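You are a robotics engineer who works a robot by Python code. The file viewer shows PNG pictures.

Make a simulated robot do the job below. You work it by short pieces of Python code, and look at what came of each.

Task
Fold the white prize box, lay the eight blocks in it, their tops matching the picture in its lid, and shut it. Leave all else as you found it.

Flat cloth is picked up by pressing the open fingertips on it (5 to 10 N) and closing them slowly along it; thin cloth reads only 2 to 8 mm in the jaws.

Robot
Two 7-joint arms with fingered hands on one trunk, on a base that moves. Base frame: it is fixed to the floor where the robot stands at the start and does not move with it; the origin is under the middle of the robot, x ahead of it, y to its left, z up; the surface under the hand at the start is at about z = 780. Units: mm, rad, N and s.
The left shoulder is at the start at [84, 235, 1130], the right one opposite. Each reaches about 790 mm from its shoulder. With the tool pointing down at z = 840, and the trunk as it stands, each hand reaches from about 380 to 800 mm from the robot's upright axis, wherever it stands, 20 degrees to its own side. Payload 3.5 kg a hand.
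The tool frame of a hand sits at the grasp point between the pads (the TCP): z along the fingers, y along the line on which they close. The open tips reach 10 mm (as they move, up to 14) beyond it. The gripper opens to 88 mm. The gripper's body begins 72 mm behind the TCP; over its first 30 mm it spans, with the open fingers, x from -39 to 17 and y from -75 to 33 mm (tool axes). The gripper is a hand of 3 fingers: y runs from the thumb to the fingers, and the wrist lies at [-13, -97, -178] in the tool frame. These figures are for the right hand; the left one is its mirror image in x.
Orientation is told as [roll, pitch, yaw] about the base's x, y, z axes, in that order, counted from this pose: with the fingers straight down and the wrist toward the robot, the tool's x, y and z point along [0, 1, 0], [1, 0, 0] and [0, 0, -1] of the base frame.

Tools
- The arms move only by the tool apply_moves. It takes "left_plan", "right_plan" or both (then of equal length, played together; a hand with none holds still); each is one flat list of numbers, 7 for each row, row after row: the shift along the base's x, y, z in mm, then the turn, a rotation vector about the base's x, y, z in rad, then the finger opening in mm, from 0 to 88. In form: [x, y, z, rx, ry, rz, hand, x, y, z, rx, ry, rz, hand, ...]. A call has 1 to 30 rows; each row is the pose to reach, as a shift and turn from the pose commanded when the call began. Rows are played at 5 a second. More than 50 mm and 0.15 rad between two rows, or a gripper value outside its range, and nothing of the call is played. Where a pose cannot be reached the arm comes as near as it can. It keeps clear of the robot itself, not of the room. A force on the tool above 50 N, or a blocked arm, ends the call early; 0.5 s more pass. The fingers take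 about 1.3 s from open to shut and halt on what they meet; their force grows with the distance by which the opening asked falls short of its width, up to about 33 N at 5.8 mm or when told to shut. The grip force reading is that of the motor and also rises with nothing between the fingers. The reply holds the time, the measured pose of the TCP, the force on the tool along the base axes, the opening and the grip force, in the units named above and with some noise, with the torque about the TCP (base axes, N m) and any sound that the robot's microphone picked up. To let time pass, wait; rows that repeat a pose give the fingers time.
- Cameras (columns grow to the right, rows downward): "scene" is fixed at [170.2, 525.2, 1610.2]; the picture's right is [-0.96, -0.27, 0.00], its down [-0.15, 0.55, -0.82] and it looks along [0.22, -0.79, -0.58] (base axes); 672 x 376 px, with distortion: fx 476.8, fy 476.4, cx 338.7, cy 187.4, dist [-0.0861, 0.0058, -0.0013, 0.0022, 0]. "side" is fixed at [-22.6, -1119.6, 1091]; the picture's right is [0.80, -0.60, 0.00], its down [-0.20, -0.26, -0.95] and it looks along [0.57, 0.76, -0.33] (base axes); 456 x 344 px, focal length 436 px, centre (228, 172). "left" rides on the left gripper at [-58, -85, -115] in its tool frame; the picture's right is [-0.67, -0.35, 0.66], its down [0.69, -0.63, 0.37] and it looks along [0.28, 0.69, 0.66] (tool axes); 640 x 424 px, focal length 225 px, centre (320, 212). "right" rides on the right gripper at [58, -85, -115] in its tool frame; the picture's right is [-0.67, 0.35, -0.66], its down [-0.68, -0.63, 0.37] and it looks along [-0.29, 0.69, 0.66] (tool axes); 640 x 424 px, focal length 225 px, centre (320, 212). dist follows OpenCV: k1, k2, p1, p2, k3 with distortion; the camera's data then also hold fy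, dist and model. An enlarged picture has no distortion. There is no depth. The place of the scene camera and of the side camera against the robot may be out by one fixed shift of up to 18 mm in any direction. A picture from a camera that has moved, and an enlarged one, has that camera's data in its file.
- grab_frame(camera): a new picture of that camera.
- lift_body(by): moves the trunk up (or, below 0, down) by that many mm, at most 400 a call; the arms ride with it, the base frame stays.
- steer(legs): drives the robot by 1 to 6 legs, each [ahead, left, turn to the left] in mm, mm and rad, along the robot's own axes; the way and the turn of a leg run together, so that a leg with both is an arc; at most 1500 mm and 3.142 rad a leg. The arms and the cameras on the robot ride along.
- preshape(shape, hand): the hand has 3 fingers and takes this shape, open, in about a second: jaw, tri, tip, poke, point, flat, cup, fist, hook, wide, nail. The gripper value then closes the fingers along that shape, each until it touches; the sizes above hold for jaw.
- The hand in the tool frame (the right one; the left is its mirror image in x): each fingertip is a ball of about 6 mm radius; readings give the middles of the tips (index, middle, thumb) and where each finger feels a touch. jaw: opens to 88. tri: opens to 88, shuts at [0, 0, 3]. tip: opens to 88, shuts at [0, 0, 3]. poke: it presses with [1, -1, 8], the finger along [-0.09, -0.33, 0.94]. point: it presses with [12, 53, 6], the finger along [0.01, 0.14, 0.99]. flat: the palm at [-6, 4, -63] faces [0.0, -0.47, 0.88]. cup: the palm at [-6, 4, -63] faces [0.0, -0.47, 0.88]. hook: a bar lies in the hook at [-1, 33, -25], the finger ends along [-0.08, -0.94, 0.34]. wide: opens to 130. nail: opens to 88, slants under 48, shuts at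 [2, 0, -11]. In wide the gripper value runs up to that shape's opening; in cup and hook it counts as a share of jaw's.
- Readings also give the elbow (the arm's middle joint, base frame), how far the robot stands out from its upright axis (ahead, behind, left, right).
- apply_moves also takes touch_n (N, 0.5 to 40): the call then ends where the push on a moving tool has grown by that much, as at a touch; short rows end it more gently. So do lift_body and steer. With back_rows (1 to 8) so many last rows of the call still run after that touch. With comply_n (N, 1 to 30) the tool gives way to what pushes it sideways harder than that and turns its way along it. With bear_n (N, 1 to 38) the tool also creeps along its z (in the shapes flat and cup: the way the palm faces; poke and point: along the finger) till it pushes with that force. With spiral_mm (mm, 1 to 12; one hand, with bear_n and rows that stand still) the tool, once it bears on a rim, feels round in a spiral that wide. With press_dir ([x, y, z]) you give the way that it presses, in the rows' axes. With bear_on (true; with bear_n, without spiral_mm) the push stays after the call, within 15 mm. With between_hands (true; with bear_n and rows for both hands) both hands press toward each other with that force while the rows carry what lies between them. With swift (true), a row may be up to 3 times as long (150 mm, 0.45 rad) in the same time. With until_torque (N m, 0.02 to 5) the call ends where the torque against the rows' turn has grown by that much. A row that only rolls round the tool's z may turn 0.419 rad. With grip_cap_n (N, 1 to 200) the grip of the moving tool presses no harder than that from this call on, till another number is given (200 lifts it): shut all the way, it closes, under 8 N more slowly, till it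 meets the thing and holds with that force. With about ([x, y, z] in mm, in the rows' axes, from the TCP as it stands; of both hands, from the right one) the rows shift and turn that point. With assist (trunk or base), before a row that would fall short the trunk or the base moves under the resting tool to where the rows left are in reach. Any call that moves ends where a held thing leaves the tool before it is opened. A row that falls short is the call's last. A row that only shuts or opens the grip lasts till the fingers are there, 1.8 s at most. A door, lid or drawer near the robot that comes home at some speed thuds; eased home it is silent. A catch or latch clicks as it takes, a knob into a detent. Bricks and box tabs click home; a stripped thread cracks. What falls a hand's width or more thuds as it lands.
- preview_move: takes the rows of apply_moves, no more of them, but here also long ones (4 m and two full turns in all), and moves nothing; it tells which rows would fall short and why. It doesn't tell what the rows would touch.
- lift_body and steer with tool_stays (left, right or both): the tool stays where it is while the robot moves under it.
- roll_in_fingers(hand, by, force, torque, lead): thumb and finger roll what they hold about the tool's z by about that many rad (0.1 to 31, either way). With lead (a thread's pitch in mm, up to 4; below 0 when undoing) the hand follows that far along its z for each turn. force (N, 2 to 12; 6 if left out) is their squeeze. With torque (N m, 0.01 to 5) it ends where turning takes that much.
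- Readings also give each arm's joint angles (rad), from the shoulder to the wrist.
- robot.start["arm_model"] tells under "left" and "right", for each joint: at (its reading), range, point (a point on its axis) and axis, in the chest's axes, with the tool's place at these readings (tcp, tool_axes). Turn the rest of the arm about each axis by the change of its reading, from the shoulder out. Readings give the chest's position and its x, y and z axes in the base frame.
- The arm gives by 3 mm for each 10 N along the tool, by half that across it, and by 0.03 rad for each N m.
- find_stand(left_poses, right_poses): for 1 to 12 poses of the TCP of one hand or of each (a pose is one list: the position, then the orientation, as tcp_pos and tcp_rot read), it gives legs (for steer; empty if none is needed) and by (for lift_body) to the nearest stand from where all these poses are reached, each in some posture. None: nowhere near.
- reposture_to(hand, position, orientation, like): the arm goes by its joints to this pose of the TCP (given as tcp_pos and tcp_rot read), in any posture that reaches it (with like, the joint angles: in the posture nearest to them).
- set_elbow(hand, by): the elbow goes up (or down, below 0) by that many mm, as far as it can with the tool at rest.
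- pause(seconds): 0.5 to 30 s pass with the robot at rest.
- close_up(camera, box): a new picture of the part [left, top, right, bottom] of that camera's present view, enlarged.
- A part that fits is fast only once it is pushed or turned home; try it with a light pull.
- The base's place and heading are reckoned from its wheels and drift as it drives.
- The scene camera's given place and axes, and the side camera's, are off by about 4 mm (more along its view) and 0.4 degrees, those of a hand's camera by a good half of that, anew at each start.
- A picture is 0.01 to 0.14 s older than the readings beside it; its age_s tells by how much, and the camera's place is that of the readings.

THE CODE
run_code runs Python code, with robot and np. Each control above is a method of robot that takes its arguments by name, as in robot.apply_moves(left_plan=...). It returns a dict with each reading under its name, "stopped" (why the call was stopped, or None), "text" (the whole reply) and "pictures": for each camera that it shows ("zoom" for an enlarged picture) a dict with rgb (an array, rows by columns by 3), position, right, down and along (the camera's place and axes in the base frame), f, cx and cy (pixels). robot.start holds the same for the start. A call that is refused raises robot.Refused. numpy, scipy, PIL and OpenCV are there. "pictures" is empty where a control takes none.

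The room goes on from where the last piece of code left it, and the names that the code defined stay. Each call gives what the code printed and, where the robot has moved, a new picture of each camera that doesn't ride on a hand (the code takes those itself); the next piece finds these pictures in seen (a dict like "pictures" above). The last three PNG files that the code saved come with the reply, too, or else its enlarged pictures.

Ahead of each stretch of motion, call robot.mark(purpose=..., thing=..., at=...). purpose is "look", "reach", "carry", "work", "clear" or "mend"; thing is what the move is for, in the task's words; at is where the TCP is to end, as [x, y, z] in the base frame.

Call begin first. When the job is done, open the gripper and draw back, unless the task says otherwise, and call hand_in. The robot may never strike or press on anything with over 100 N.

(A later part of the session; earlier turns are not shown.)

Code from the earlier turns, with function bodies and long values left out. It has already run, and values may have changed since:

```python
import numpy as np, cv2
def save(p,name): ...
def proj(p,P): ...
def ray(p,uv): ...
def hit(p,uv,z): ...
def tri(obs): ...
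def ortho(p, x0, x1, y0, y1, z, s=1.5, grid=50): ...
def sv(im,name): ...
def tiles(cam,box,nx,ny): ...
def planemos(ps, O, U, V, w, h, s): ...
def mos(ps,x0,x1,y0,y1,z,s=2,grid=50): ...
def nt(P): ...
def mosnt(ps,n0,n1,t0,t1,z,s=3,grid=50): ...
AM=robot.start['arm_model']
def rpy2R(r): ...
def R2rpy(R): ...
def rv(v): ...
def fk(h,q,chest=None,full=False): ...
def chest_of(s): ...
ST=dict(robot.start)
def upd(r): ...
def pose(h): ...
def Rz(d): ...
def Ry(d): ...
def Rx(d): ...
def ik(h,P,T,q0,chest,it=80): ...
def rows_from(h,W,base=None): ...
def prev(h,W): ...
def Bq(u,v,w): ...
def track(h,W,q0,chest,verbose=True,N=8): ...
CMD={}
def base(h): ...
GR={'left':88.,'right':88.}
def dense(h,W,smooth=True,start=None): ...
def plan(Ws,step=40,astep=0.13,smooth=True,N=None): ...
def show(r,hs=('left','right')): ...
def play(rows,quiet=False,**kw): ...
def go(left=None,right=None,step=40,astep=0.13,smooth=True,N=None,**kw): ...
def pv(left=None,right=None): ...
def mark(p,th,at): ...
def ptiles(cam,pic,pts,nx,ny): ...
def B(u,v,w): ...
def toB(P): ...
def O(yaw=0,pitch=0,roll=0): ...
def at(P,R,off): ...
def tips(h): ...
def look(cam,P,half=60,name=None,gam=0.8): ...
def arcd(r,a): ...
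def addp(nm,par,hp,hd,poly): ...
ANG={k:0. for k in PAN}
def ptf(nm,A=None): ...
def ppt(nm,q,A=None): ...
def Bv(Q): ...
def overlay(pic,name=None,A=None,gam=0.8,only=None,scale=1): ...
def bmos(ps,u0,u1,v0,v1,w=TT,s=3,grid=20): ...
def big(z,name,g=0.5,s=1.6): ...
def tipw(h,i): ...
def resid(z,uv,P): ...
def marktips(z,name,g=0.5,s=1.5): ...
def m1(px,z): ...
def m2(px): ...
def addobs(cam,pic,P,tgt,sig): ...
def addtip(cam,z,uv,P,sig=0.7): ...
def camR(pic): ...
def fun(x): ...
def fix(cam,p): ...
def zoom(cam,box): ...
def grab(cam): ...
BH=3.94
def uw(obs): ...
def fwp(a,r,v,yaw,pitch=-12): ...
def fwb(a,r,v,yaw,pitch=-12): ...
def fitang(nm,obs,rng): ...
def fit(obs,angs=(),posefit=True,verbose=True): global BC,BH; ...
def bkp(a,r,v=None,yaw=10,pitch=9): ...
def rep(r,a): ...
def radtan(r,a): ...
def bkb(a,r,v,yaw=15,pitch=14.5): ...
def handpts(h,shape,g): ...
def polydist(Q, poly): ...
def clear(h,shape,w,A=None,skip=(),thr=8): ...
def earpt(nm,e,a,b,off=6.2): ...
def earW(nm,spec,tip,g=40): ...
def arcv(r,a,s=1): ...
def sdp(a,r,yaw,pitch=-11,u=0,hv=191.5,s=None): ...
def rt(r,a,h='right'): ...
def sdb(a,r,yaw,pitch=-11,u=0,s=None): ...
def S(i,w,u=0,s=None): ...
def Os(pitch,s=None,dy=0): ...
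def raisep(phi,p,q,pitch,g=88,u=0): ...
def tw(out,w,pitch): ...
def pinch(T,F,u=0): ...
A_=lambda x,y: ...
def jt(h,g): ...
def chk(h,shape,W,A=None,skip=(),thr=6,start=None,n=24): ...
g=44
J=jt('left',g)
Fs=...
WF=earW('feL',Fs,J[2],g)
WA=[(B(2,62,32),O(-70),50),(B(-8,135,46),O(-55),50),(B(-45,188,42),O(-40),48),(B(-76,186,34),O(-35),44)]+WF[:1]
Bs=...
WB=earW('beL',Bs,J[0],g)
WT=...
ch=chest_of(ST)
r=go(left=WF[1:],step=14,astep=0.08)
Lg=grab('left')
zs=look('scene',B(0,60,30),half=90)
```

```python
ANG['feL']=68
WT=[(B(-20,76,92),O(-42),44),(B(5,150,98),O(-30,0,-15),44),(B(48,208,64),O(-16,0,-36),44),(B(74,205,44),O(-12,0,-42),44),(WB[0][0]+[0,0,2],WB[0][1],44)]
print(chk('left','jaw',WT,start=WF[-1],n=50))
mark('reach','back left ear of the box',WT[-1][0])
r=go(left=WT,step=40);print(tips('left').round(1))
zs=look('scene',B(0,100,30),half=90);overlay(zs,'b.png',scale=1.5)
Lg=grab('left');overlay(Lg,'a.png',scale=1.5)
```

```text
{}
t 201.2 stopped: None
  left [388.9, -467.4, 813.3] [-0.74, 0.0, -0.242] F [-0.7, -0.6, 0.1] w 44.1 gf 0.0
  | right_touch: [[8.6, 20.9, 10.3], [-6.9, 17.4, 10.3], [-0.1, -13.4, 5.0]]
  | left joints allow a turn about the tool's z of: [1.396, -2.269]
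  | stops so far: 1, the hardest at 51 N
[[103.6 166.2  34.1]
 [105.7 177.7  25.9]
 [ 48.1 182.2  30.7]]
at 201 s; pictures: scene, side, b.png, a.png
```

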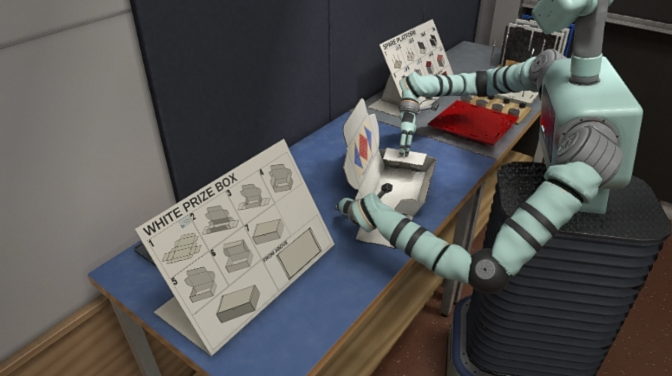

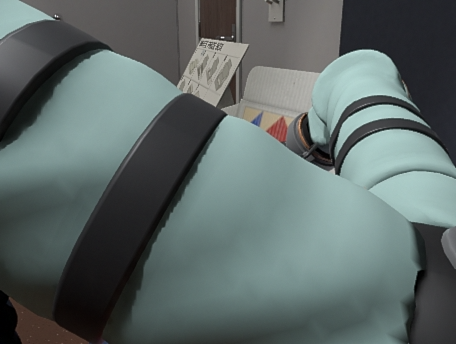

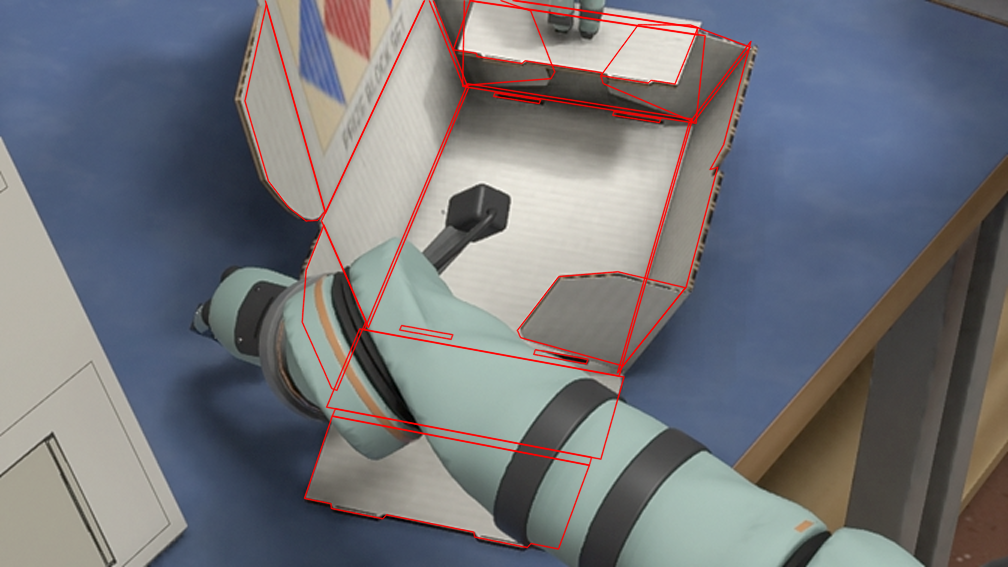

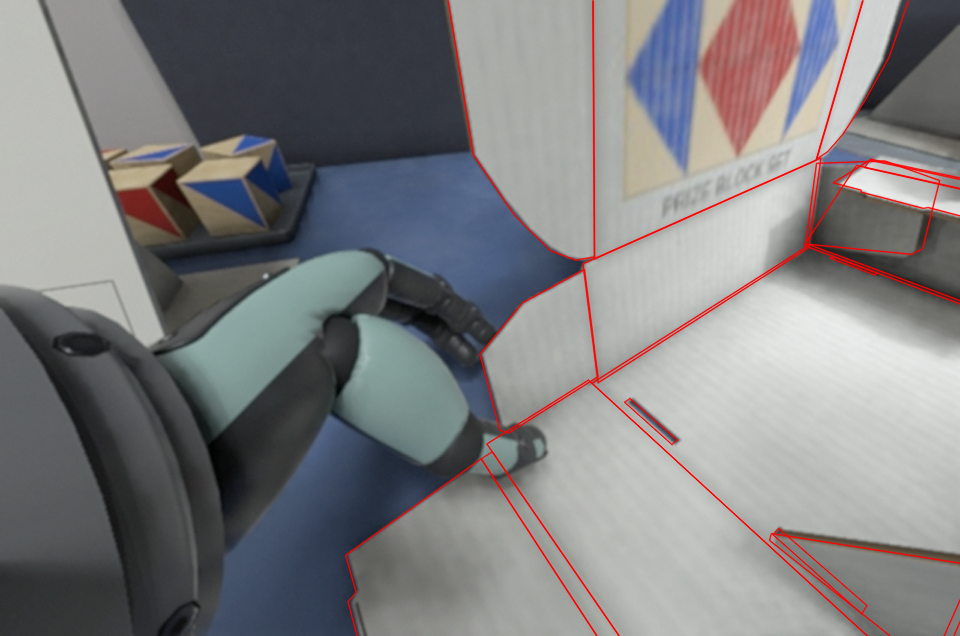

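```python
ZT1=zoom('left',[60,75,220,181]);sv((255*(np.asarray(ZT1['rgb'])/255.)**0.7).astype(np.uint8),'c.png')
mark('work','back left ear of the box: fold it in',WB[-1][0])
r=go(left=WB[1:],step=14,astep=0.08);print(tips('left').round(1))
Lg=grab('left');overlay(Lg,'a.png',dict(ANG,beL=136),scale=1.5)
zs=look('scene',B(0,60,30),half=90);overlay(zs,'b.png',dict(ANG,beL=136),scale=1.5)
print(tips('right').round(1),ST['right_ft_force'])
```

```text
t 204.1 stopped: None
  left [327.8, -564.4, 836.3] [-0.32, 0.006, 0.32] F [-0.4, 0.8, 1.1] w 43.7 gf 0.0
  | left_touch: [[-7.8, 28.5, 8.6], -, -]
  | right_touch: [[7.5, 19.7, 9.9], [-6.9, 17.4, 9.1], [0.3, -14.6, 4.0]]
  | left joints allow a turn about the tool's z of: [5.585, -0.698]
  | stops so far: 1, the hardest at 51 N
[[46.9 82.7 54. ]
 [42.5 96.7 51.6]
 [-8.1 68.6 53.2]]
[[  -6.6  -81.7   78.3]
 [   6.9  -80.4   79.1]
 [  -1.1 -119.4   72.2]] [-0.4, 4.3, 24.6]
at 204 s; pictures: scene, side, c.png, a.png, b.png
```

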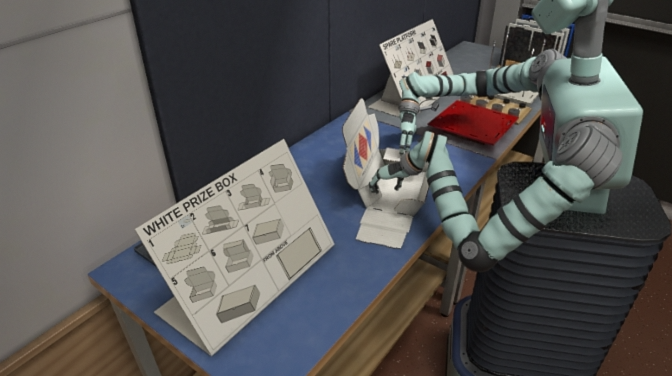

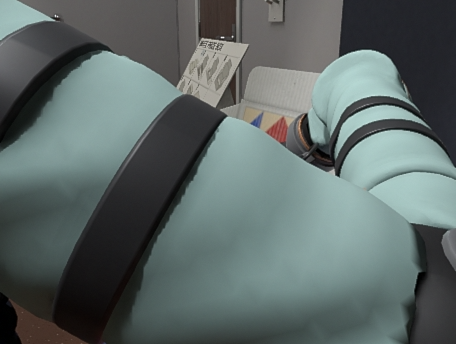

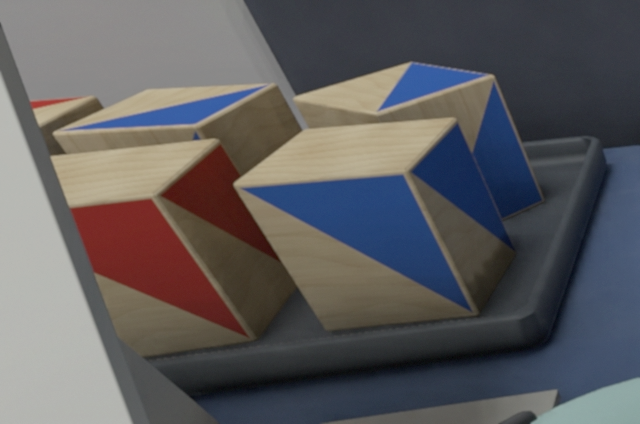

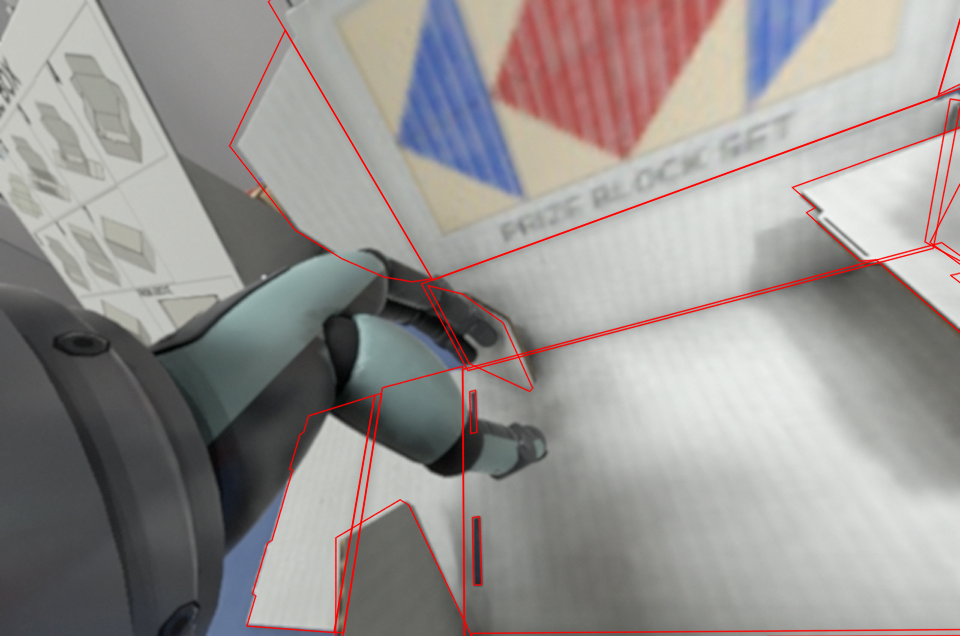

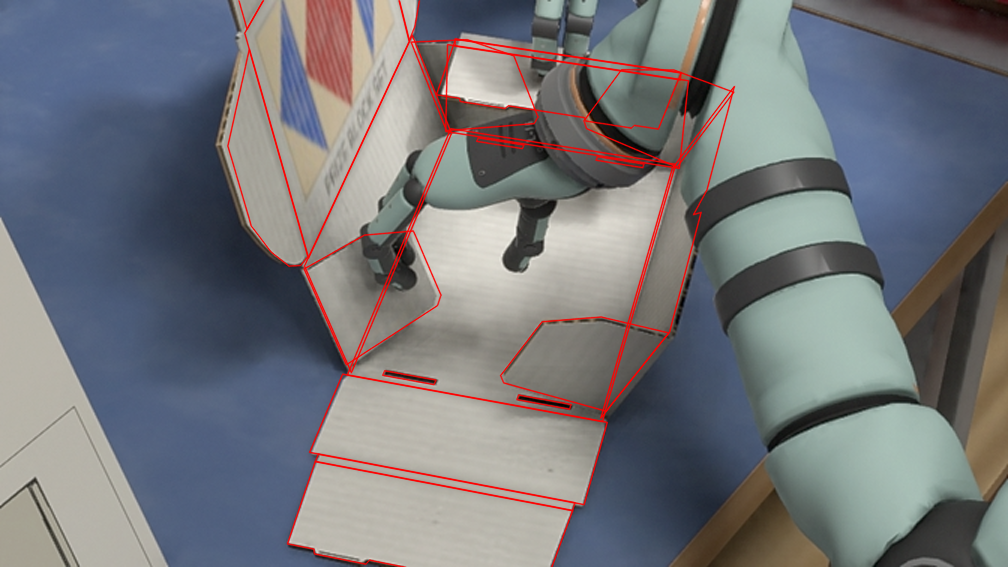

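```python
ANG['beL']=68
def chm(nm,wall,e=None,s=0.5,off=6.0):
    f=-1 if nm[0]=='f' else 1
    a=62.3+(49-62.3)*s;b=37.5+25.5*s;nn=np.array([25.5,13.3]);nn/=np.linalg.norm(nn)
    A=dict(ANG);A['front' if f<0 else 'back']=wall
    if e is not None:A[nm]=e
    return ppt(nm,(f*(66+a+off*nn[0]),118.5+b+off*nn[1],1.4),A)
for wl in (65,75,82,90): print(wl,chm('feL',wl).round(1),chm('beL',wl).round(1))
W=[(B(17,90,92),O(14,0,-12),54),(B(0,138,98),O(0),82)]
print(chk('left','jaw',W))
mark('reach','tops of both left ears',W[-1][0])
r=go(left=W,step=30);print(tips('left').round(1))
Lg=grab('left');overlay(Lg,'a.png',scale=1.5)
zs=look('scene',B(0,130,50),half=60);overlay(zs,'b.png',scale=1.5)
```

```text
65 [-47.2 138.4  77.4] [ 47.2 138.4  77.4]
75 [-34.3 138.4  73. ] [ 34.3 138.4  73. ]
82 [-25.8 138.4  68.6] [ 25.8 138.4  68.6]
90 [-16.8 138.4  62.4] [ 16.8 138.4  62.4]
{}
t 205.4 stopped: None
  left [311.6, -506.2, 874.2] [-0.006, 0.005, -0.031] F [-1.2, 0.0, 0.3] w 78.6 gf 0.0
  | right_touch: [[8.0, 20.1, 9.4], [-7.1, 18.3, 10.5], [0.3, -13.4, 4.5]]
  | left joints allow a turn about the tool's z of: [2.967, -0.349]
  | stops so far: 1, the hardest at 51 N
[[ 46.6 132.1  90.6]
 [ 47.  146.5  91.1]
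 [-45.8 137.4  92.8]]
at 205 s; pictures: scene, side, a.png, b.png
```

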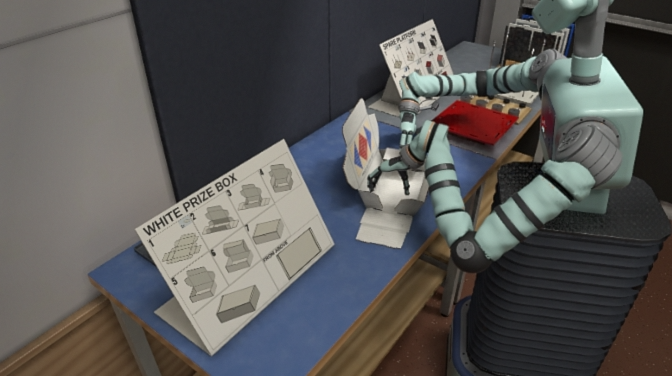

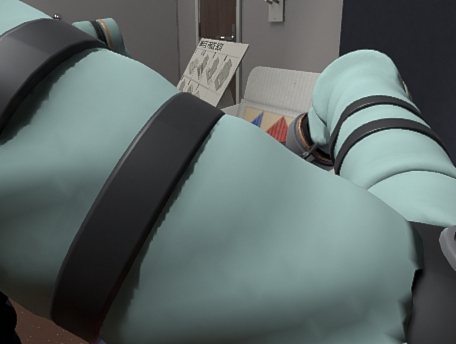

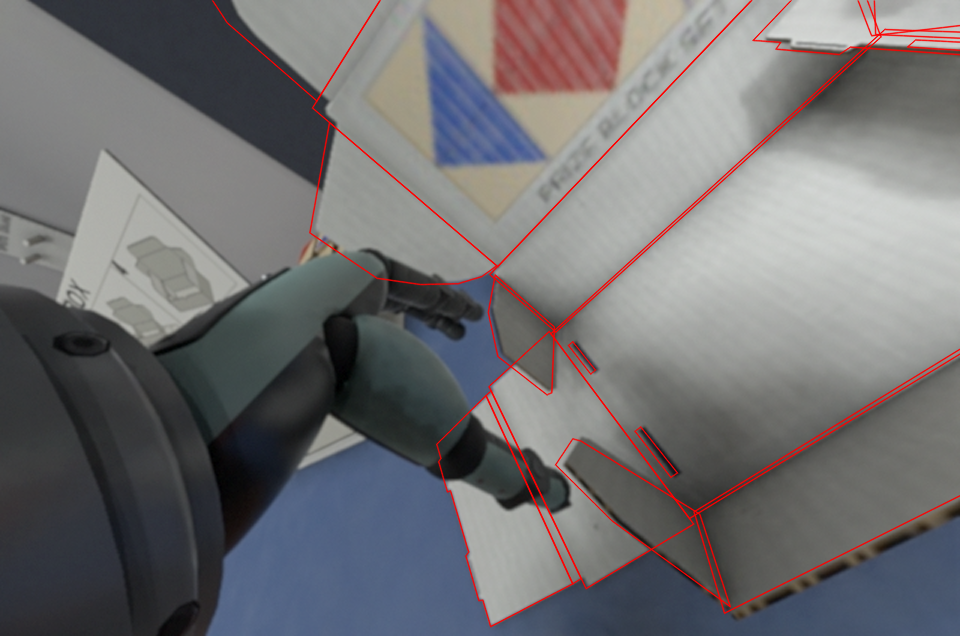

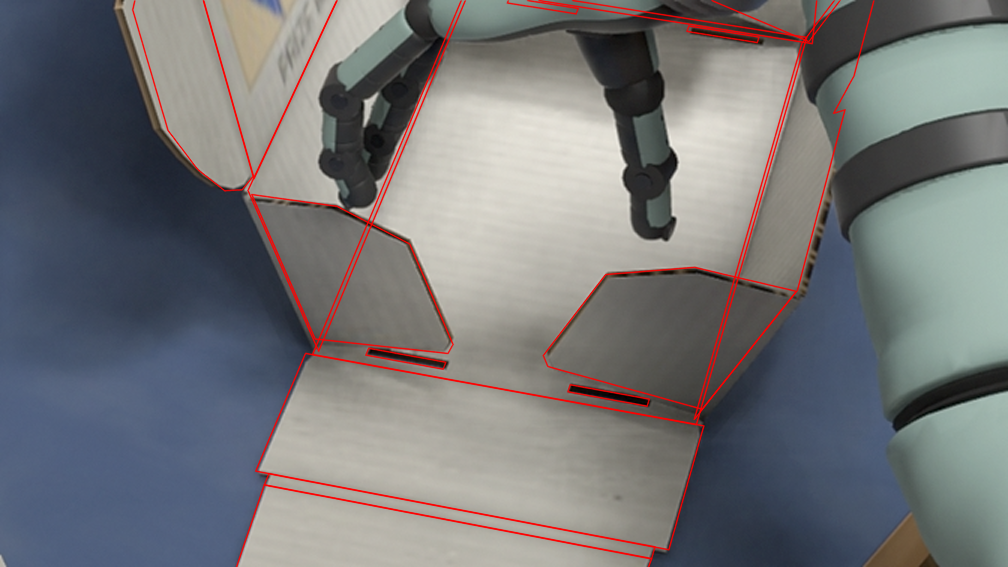

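```python
obs=[(zs,'feL',(-115,181.5,1.4),A_(608,274)),(zs,'feL',(-128.3,156,1.4),A_(695,270)),(zs,'feL',(-130.5,119,1.4),A_(797,293)),
(zs,'beL',(115,181.5,1.4),A_(410,241)),(zs,'beL',(128.3,156,1.4),A_(338,208)),(zs,'beL',(130.5,119,1.4),A_(249,198)),
(Lg,'feL',(-115,181.5,1.4),A_(566,469)),(Lg,'feL',(-128.3,156,1.4),A_(622,525)),(Lg,'beL',(115,181.5,1.4),A_(498,353)),(Lg,'beL',(128.3,156,1.4),A_(490,314)),
(zs,'base',(35,116),A_(408,358)),(zs,'base',(-35,116),A_(610,395)),(Lg,'base',(35,116),A_(583,358)),(Lg,'base',(-35,116),A_(659,451))]
fit(obs,angs=('feL','beL','front','back'),posefit=False)
print(toB(tri([(zs,A_(608,274)),(Lg,A_(566,469))])[0] if isinstance(tri([(zs,A_(608,274)),(Lg,A_(566,469))]),tuple) else tri([(zs,A_(608,274)),(Lg,A_(566,469))])).round(1), ppt('feL',(-115,181.5,1.4)).round(1))
for wl in (65,75,82,90): print(wl,chm('feL',wl).round(1),chm('beL',wl).round(1))
print(ST['left_fingertips'],tips('left').round(1))
```

```text
[ 306.6 -643.4  780. ] -1.69 {'feL': np.float64(70.7), 'beL': np.float64(70.3), 'front': np.float64(63.6), 'back': np.float64(66.8)} res [1.3 1.6 1.5 0.4 0.9 0.4 3.3 2.3 1.4 1.5 0.7 0.4 1.1 1.8]
[-35.4 138.5  69.1] [-34.6 139.4  71.7]
65 [-46.4 136.1  77.8] [ 46.5 136.4  77.8]
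75 [-33.5 136.1  73.2] [ 33.6 136.4  73.2]
82 [-24.9 136.1  68.7] [ 25.  136.4  68.7]
90 [-16.  136.1  62.4] [ 16.1 136.4  62.4]
[[-5.1, 45.7, 3.4], [9.3, 46.1, 2.8], [0.1, -46.7, 1.6]] [[ 46.6 132.1  90.6]
 [ 47.  146.5  91.1]
 [-45.8 137.4  92.8]]
at 205 s; pictures: none, as the robot has not moved
```

```python
SV=-1
CMD.pop('right',None)
WR=[pinch((-2,66),(42,81)),pinch((-6.5,55),(43,80.5))]
for w in WR: print(toB(w[0]).round(1),np.degrees(R2rpy(w[1])).round(1),round(w[2],1),clear('right','jaw',w,dict(ANG,outR=90,inR=82,feR=90,beR=90),thr=4))
WL=[(B(0.3,136,81),O(-1),81)]
print(pv(left=WL,right=WR))
_=track('right',WR,ST['right_joint angles'],chest_of(ST))
```

```text
[  -0.  -104.1   78.2] [  0.  -18.8  88.3] 34.5 {'outR/th0': -4, 'ridR/th0': -4, 'inR/th0': -1, 'inR/ix0': 2, 'inR/md0': 2}
[  -0.  -106.5   72.2] [  0.  -27.3  88.3] 43.7 {'outR/th0': 0, 'inR/ix0': 1, 'inR/md0': 1}
['every row is in reach', 'every row is in reach']
[ 304. -747.  858.] [ 0.63  0.92 -0.44  1.78  2.18 -1.33 -0.61] err0.000 elbow [   74. -1055.   961.]
[ 303. -750.  852.] [ 0.54  0.86 -0.36  1.71  2.29 -1.33 -0.77] err0.000 elbow [   57. -1050.   940.]
at 205 s; pictures: scene, side
```

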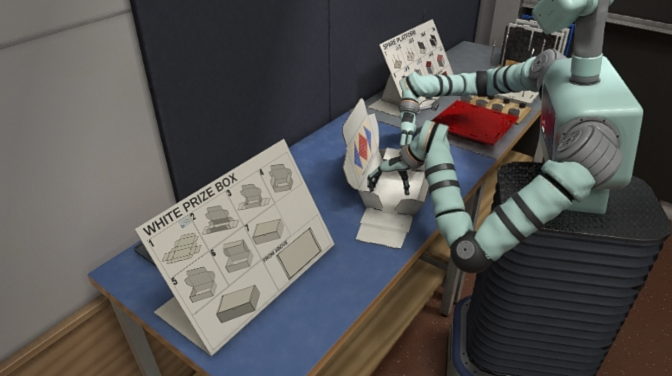

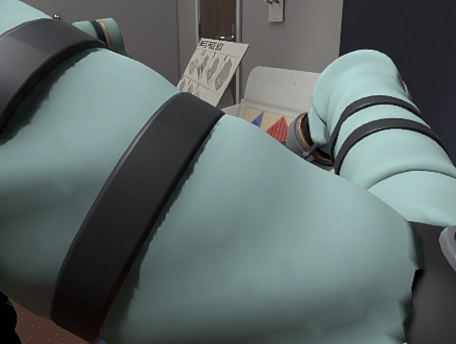

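```python
mark('work','right side wall of the box: set the pinch for rolling it',WR[-1][0])
r=go(left=[(B(0.3,136,82),O(-1),81)],right=WR,step=8,astep=0.08)
print(tips('left').round(1));print(tips('right').round(1))
Lg=grab('left');overlay(Lg,'a.png',scale=1.5)
zs=look('scene',B(0,30,50),half=90);overlay(zs,'b.png',scale=1.5)
Rg=grab('right');overlay(Rg,'c.png',scale=1.5)
```

```text
t 206.7 stopped: None
  left [312.6, -511.2, 859.4] [-0.005, 0.005, -0.047] F [0.6, 0.0, 0.2] w 79.1 gf 0.2
  right [302.3, -754.0, 847.9] [-0.002, -0.466, 1.546] F [-3.1, -2.9, 12.9] w 43.5 gf 0.0
  | right_touch: [[4.9, 25.9, 7.6], [-8.8, 29.9, 9.5], -]
  | left joints allow a turn about the tool's z of: [3.142, -0.873]
  | right joints allow a turn about the tool's z of: [2.443, -3.665]
  | stops so far: 1, the hardest at 51 N
[[ 48.5 126.7  76.2]
 [ 48.3 140.8  76.3]
 [-44.6 133.2  78. ]]
[[  -6.   -84.2   78.2]
 [   8.5  -82.6   78.9]
 [  -0.7 -134.9   53.8]]
at 207 s; pictures: scene, side, a.png, b.png, c.png
```

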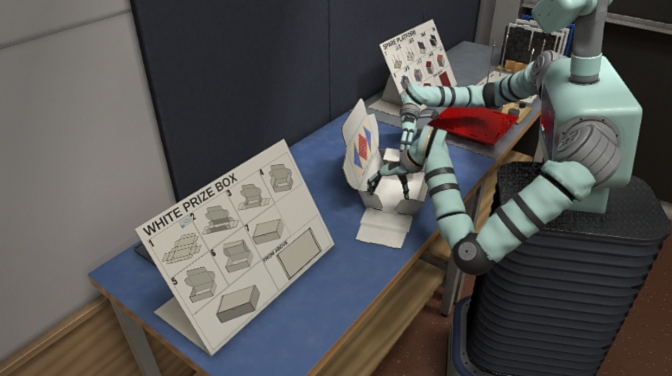

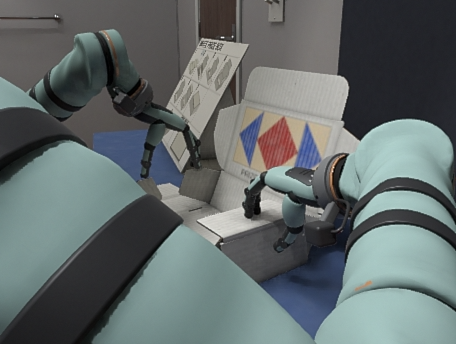

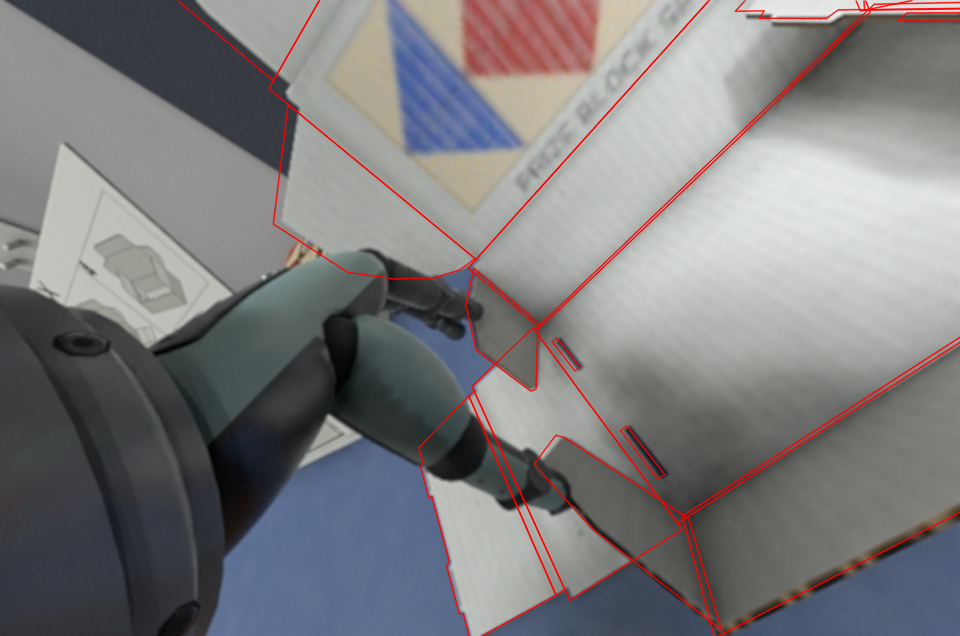

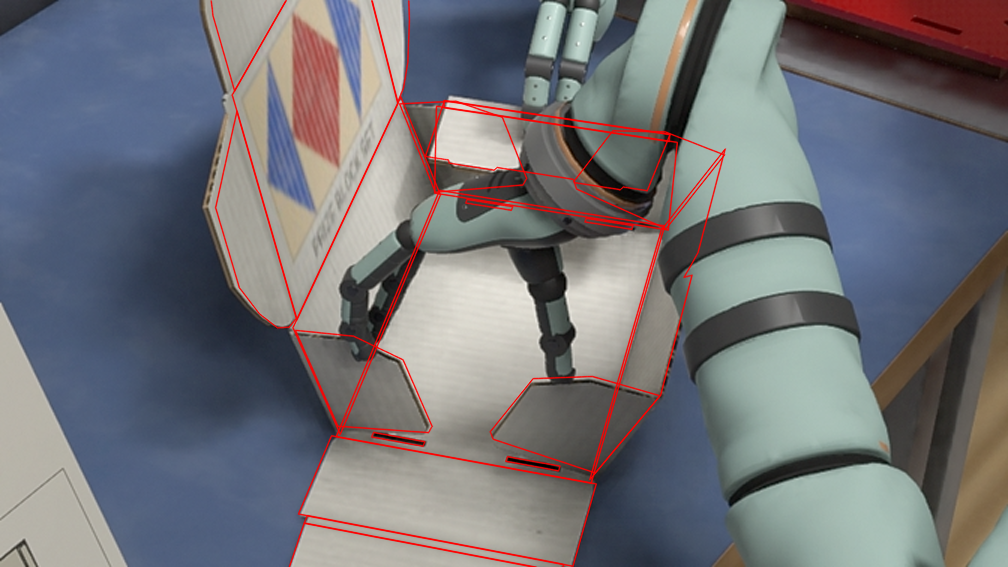

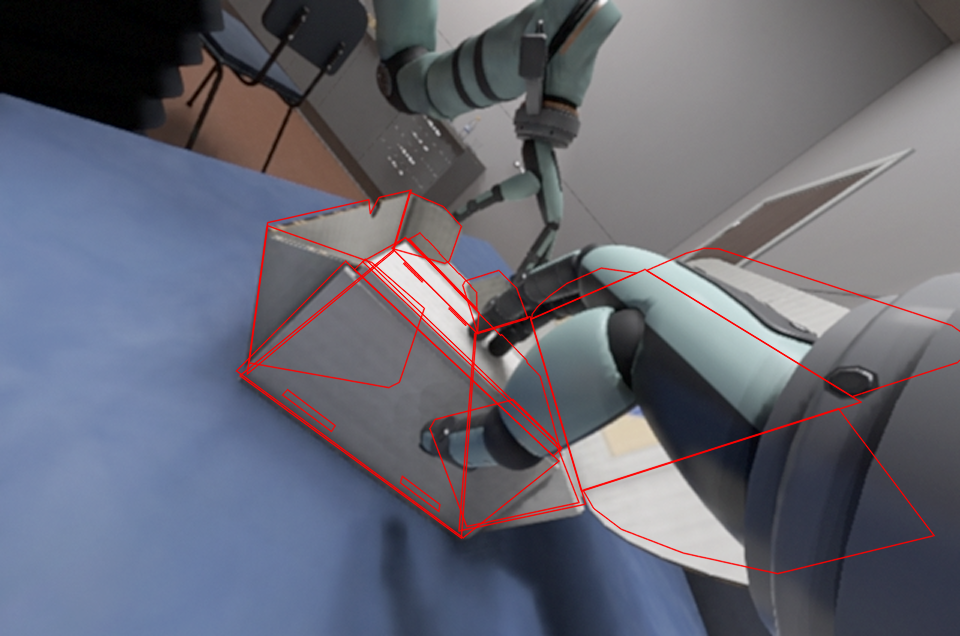

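```python
def nudge(h,dl,g=None,**kw):
    # dl: list of box-frame shifts from commanded pose
    g=GR[h] if g is None else g
    rows=[]
    for d in dl: rows+=list(Rz(BH)@np.array(d[:3],float))+[0,0,0,d[3] if len(d)>3 else g]
    return [float(x) for x in rows]
mark('work','right side wall of the box: set the pinch for rolling it',B(0,-106.5,72))
r=upd(robot.apply_moves(left_plan=nudge('left',[(-0.5,1.5,0.5),(-1.2,3.2,0.5),(-1.2,3.2,-0.5)]),right_plan=nudge('right',[(0,0,6),(0,2,6.5),(0,4,6.5)])));show(r)
CMD.clear()
print(tips('left').round(1));print(tips('right').round(1))
zs=look('scene',B(0,130,60),half=45);overlay(zs,'b.png',scale=1.5)
sd=look('side',B(0,-20,60),half=90);overlay(sd,'c.png',scale=2)
Lg=zoom('left',[260,170,460,380]);overlay(Lg,'a.png',scale=1.3)
```

```text
t 208.5 stopped: None
  left [311.2, -504.7, 858.2] [-0.005, 0.006, -0.047] F [-0.1, 0.3, -0.4] w 77.8 gf 0.1
  right [304.4, -750.0, 849.4] [0.004, -0.459, 1.543] F [0.1, -0.6, 4.1] w 43.7 gf 0.1
  | right_touch: [-, [-9.8, 27.0, 10.1], -]
  | left joints allow a turn about the tool's z of: [5.411, -0.524]
  | right joints allow a turn about the tool's z of: [2.443, -3.665]
  | stops so far: 1, the hardest at 51 N
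[[ 46.2 133.6  74.4]
 [ 46.7 147.2  75.1]
 [-46.2 139.7  76.9]]
[[  -3.9  -80.1   79.5]
 [  10.2  -80.4   78.3]
 [   0.4 -132.3   53.7]]
at 209 s; pictures: scene, side, b.png, c.png, a.png
```

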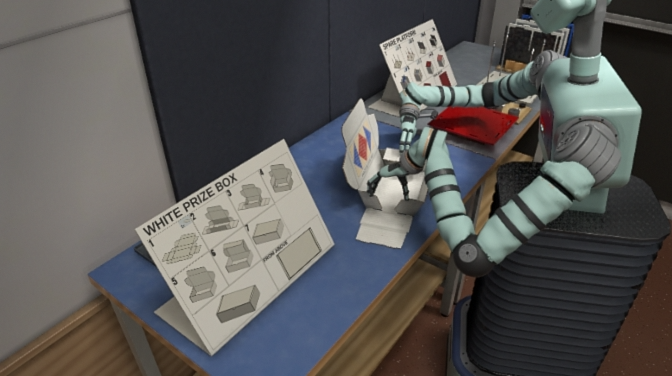

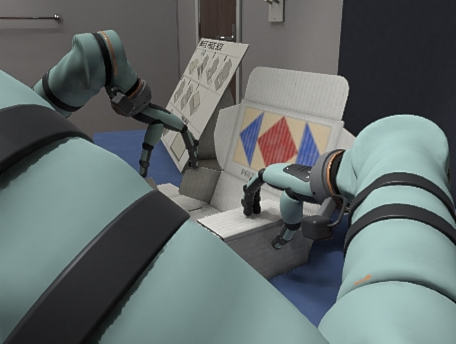

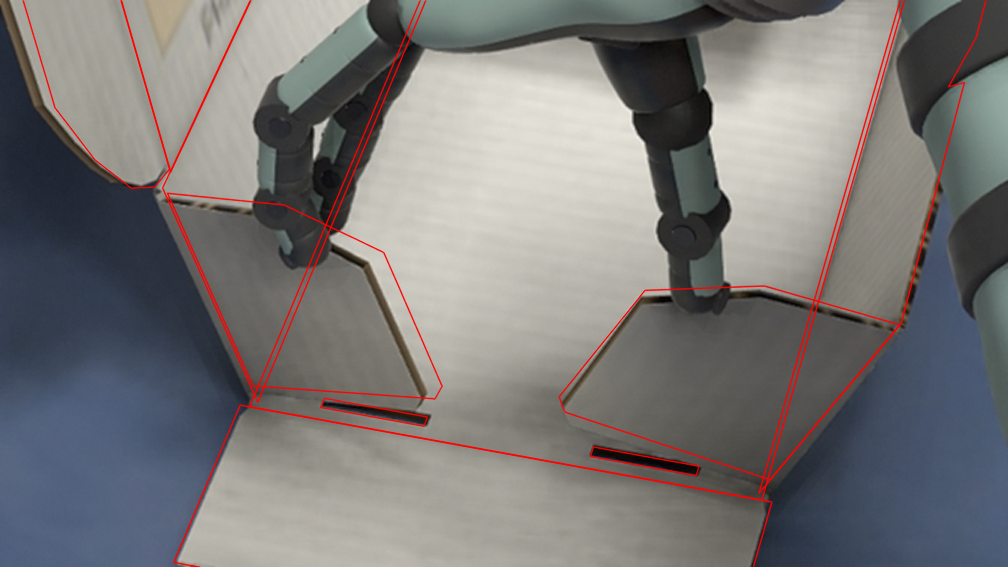

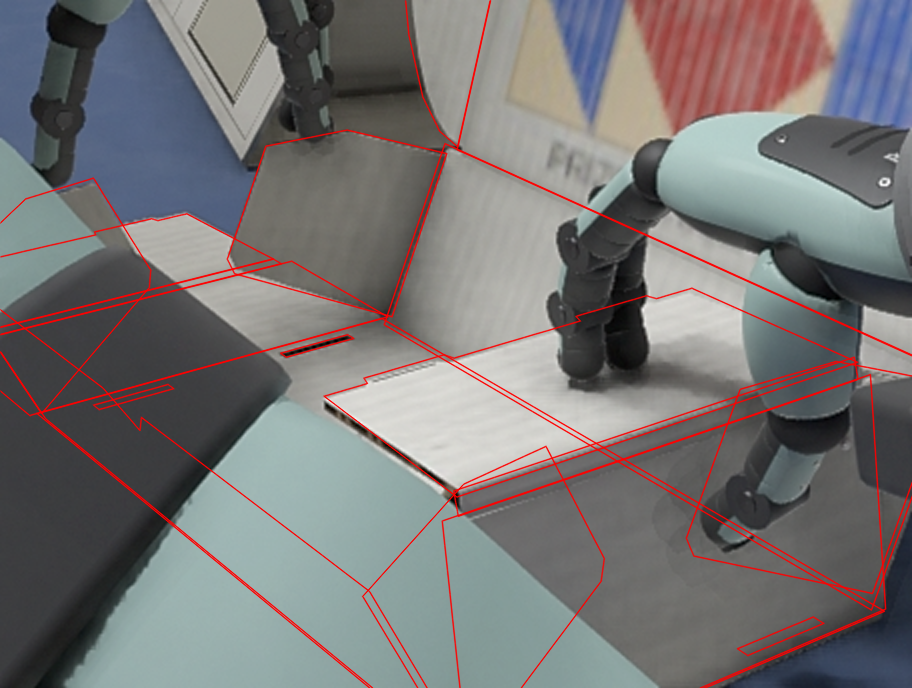

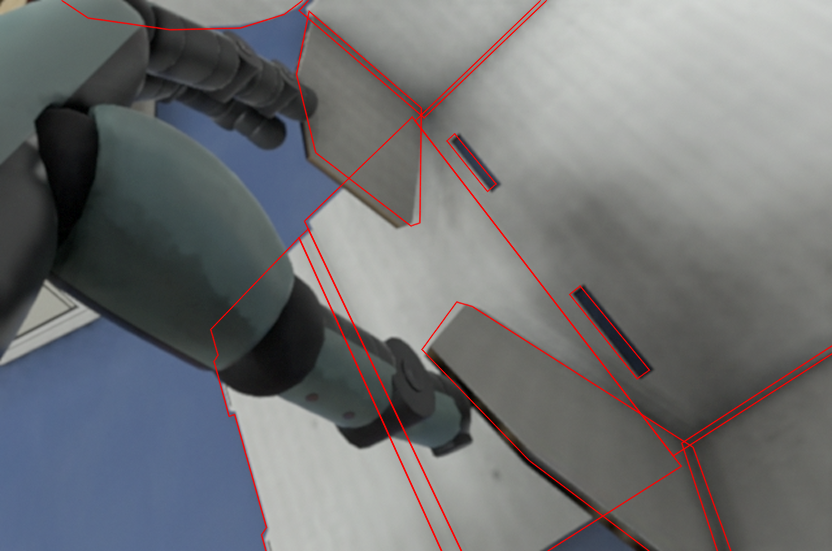

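```python
mark('work','front and back walls of the box: hold them upright',B(0,138,63))
dl=[(0,-0.5,-1.5,81),(0,-1,-2.6,81),(0,-1,-3.2,74),(0,-1,-3.8,67),(0,-1,-4.6,61),(0,-1,-5.6,55),(0,-1,-7.2,47),(0,-1,-9.4,38),(0,-1,-12.2,28),(0,-1,-15,20),(0,-1,-15,20)]
r=upd(robot.apply_moves(left_plan=nudge('left',dl),touch_n=20));GR['left']=20;show(r)
print(tips('left').round(1));print(tips('right').round(1))
A=dict(ANG,front=90,back=90)
zs=look('scene',B(0,60,60),half=80);overlay(zs,'b.png',A,scale=1.5)
sd=look('side',B(0,-20,60),half=90);overlay(sd,'c.png',A,scale=2)
Rg=grab('right');overlay(Rg,'a.png',A,scale=1.5)
```

```text
t 210.1 stopped: stopped in row 4 (left hand): the held thing left the tool; the commanded pose is now the measured one
  left [311.2, -506.5, 856.8] [-0.006, 0.005, -0.047] F [-1.4, 1.0, 1.6] w 62.9 gf 0.0
  right [303.0, -750.5, 850.9] [0.006, -0.462, 1.543] F [0.2, -0.7, 2.4] w 43.9 gf 0.1
  | left_touch: [-, [6.0, 38.5, 8.6], -]
  | right_touch: [-, [-10.2, 27.6, 9.8], -]
  | left joints allow a turn about the tool's z of: [5.411, -0.873]
  | stops so far: 1, the hardest at 51 N
  | stopped in row 4 (left hand): the held thing left the tool; the commanded pose is now the measured one
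[[ 38.2 131.5  72.9]
 [ 37.9 146.2  72.8]
 [-37.4 137.5  73.6]]
[[  -5.3  -80.7   81.1]
 [   8.5  -79.    79.9]
 [  -1.  -132.8   55.1]]
at 211 s; pictures: scene, side, b.png, c.png, a.png
```

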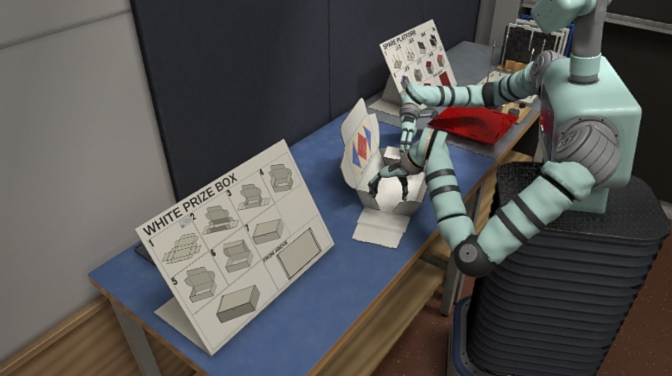

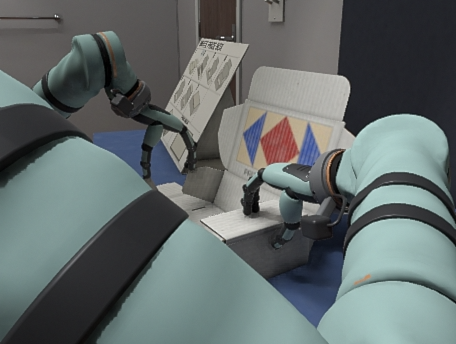

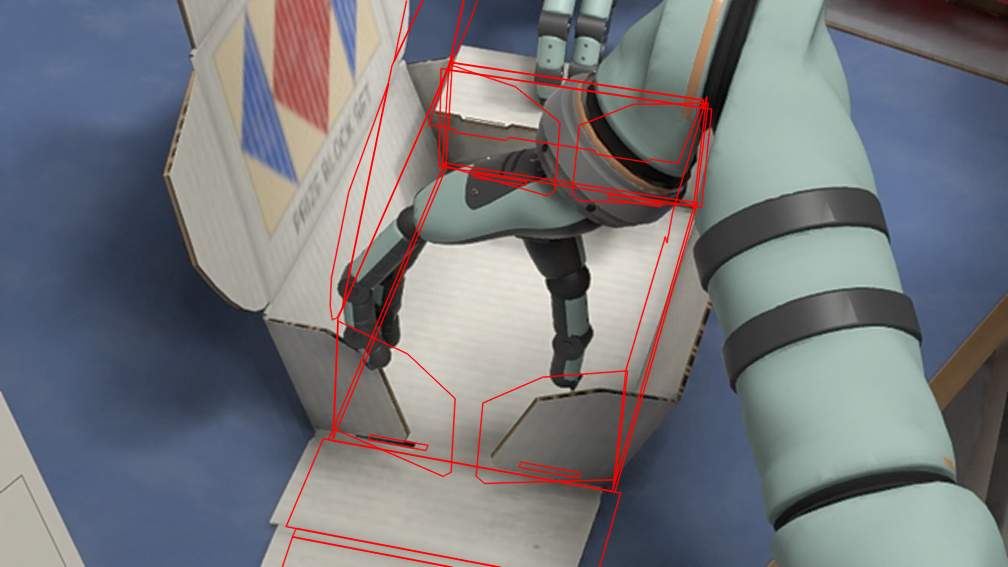

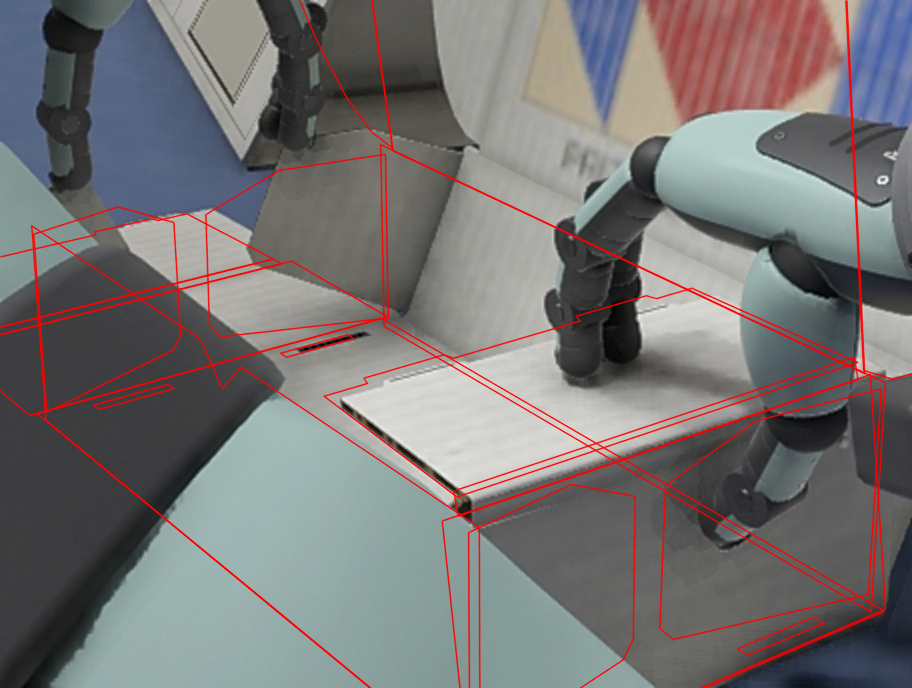

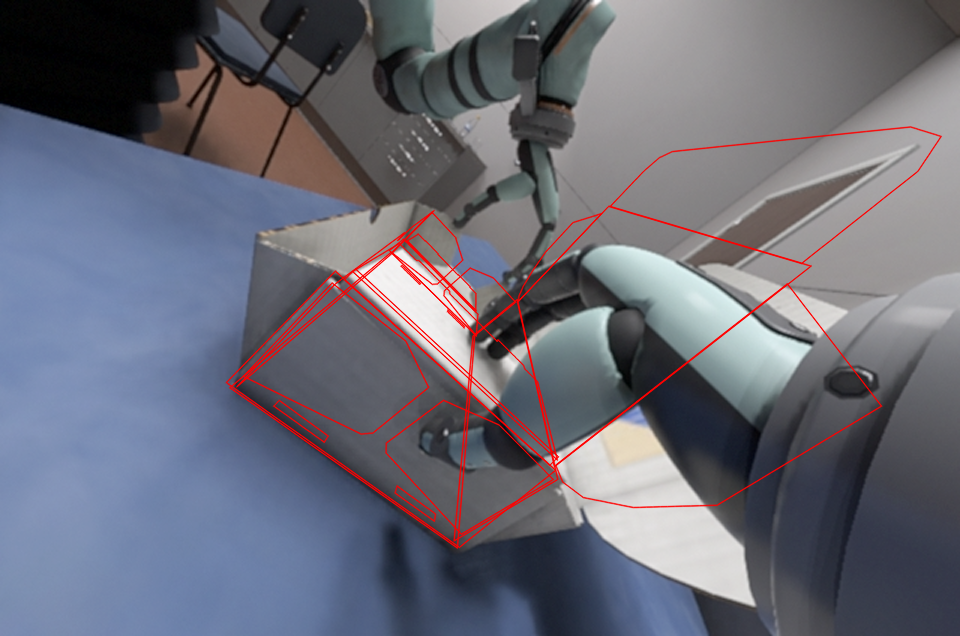

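```python
GR['left']=63.5
zs=look('scene',B(0,160,40),half=60);overlay(zs,'b.png',scale=1.5,only=['base'])
Lg=zoom('left',[250,160,490,400]);overlay(Lg,'a.png',scale=1.5,only=['base'])
sd=look('side',B(0,130,60),half=50);overlay(sd,'c.png',scale=2,only=['base'])
```

```text
at 211 s; pictures: b.png, a.png, c.png
```

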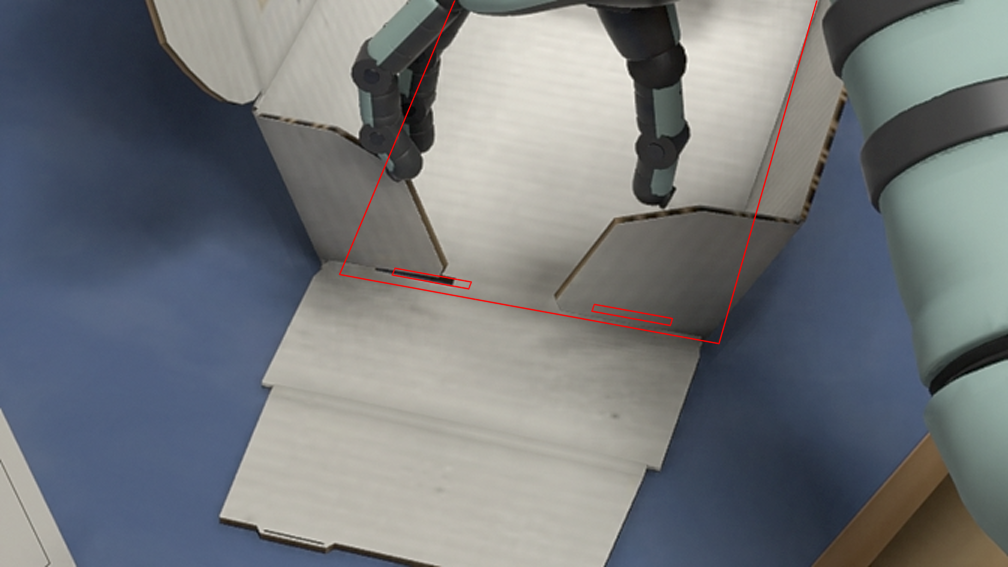

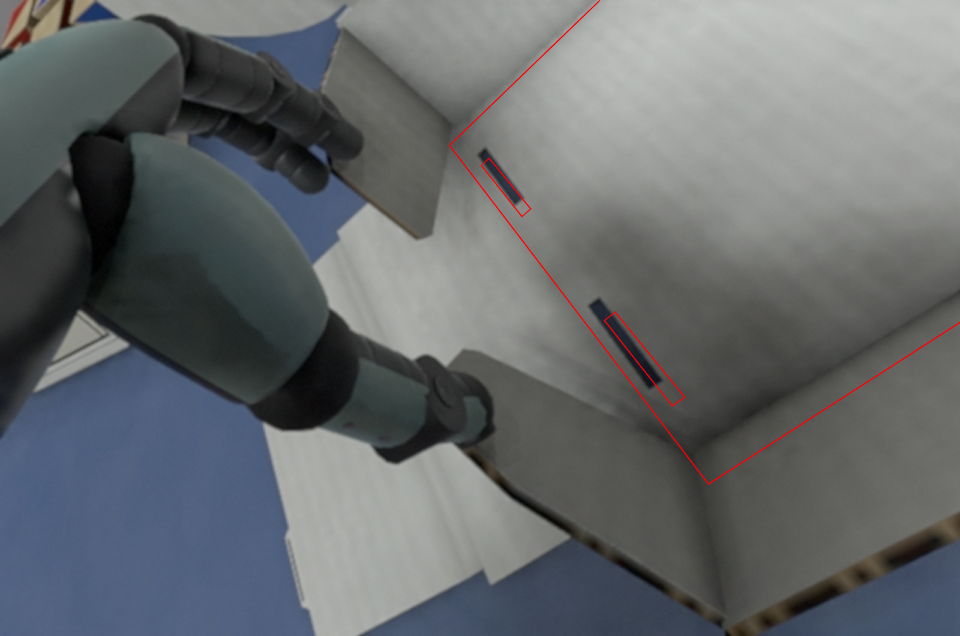

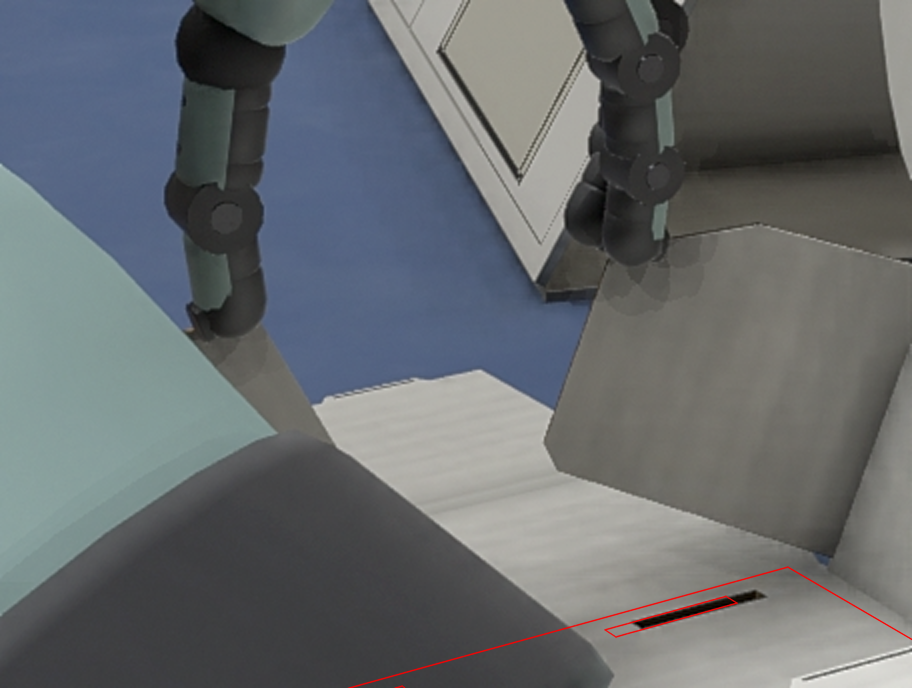

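```python
H_=lambda x,y:(x/2,y/2)
obs=[(zs,'outL',(68.5,189),A_(263,383)),(zs,'outL',(-68.5,189),A_(660,468)),(zs,'inL',(61,257.8),A_(220,517)),
(Lg,'base',(35,116),A_(501,178)),(Lg,'base',(-35,116),A_(625,343)),(sd,'base',(35,116),H_(700,611)),(Lg,'outL',(-68.5,189),A_(490,584)),
(zs,'feL',(-115,181.5,1.4),A_(616,221)),(zs,'feL',(-128.3,156,1.4),A_(697,209)),(zs,'feL',(-130.5,119,1.4),A_(802,220)),
(zs,'beL',(128.3,156,1.4),A_(336,129)),(zs,'beL',(130.5,119,1.4),A_(257,116)),(zs,'beL',(74,182,1.4),A_(445,268)),
(Lg,'feL',(-128.3,156,1.4),A_(513,496)),(Lg,'beL',(74,182,1.4),A_(418,238)),(sd,'beL',(128.3,156,1.4),H_(760,224)),(sd,'beL',(74,182,1.4),H_(544,443)),
(Rg,'outR',(-68.5,-189,0),A_(334,283)),(Rg,'front',(-132.5,-119.5,1.4),A_(257,235)),(Rg,'back',(133.5,-119.5,1.4),A_(583,524))]
fit(obs,angs=('feL','beL','front','back','outR'))
print(tips('left').round(1),tips('right').round(1))
for nm,f in(('feL',-1),('beL',1)): print(nm,[ppt(nm,(f*a,b,1.4)).round(1) for a,b in((130.5,119),(128.3,156),(115,181.5))])
overlay(zs,'b.png',scale=1.5);overlay(Lg,'a.png',scale=1.5);overlay(sd,'c.png',scale=2)
```

```text
[ 310.8 -643.2  780. ] -3.04 {'feL': np.float64(58.1), 'beL': np.float64(65.2), 'front': np.float64(63.6), 'back': np.float64(66.3), 'outR': np.float64(92.6)} res [1.2 1.6 0.2 2.7 1.5 0.9 1.4 0.3 2.2 1.2 0.7 1.2 1.1 1.1 1.1 1.4 0.8 1.9
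 0.6 2.1]
[[ 30.9 131.9  72.9]
 [ 30.3 146.6  72.8]
 [-44.8 136.2  73.6]] [[  -7.6  -81.2   81.1]
 [   6.1  -79.2   79.9]
 [  -2.1 -133.2   55.1]]
feL [array([-94.3, 118.8,  59.4]), array([-65.1, 138.3,  71.4]), array([-39.9, 151.8,  69. ])]
beL [array([ 91.5, 118.7,  60.6]), array([ 59.9, 134.2,  72.1]), array([ 33.3, 144.9,  69.3])]
at 211 s; pictures: b.png, a.png, c.png
```

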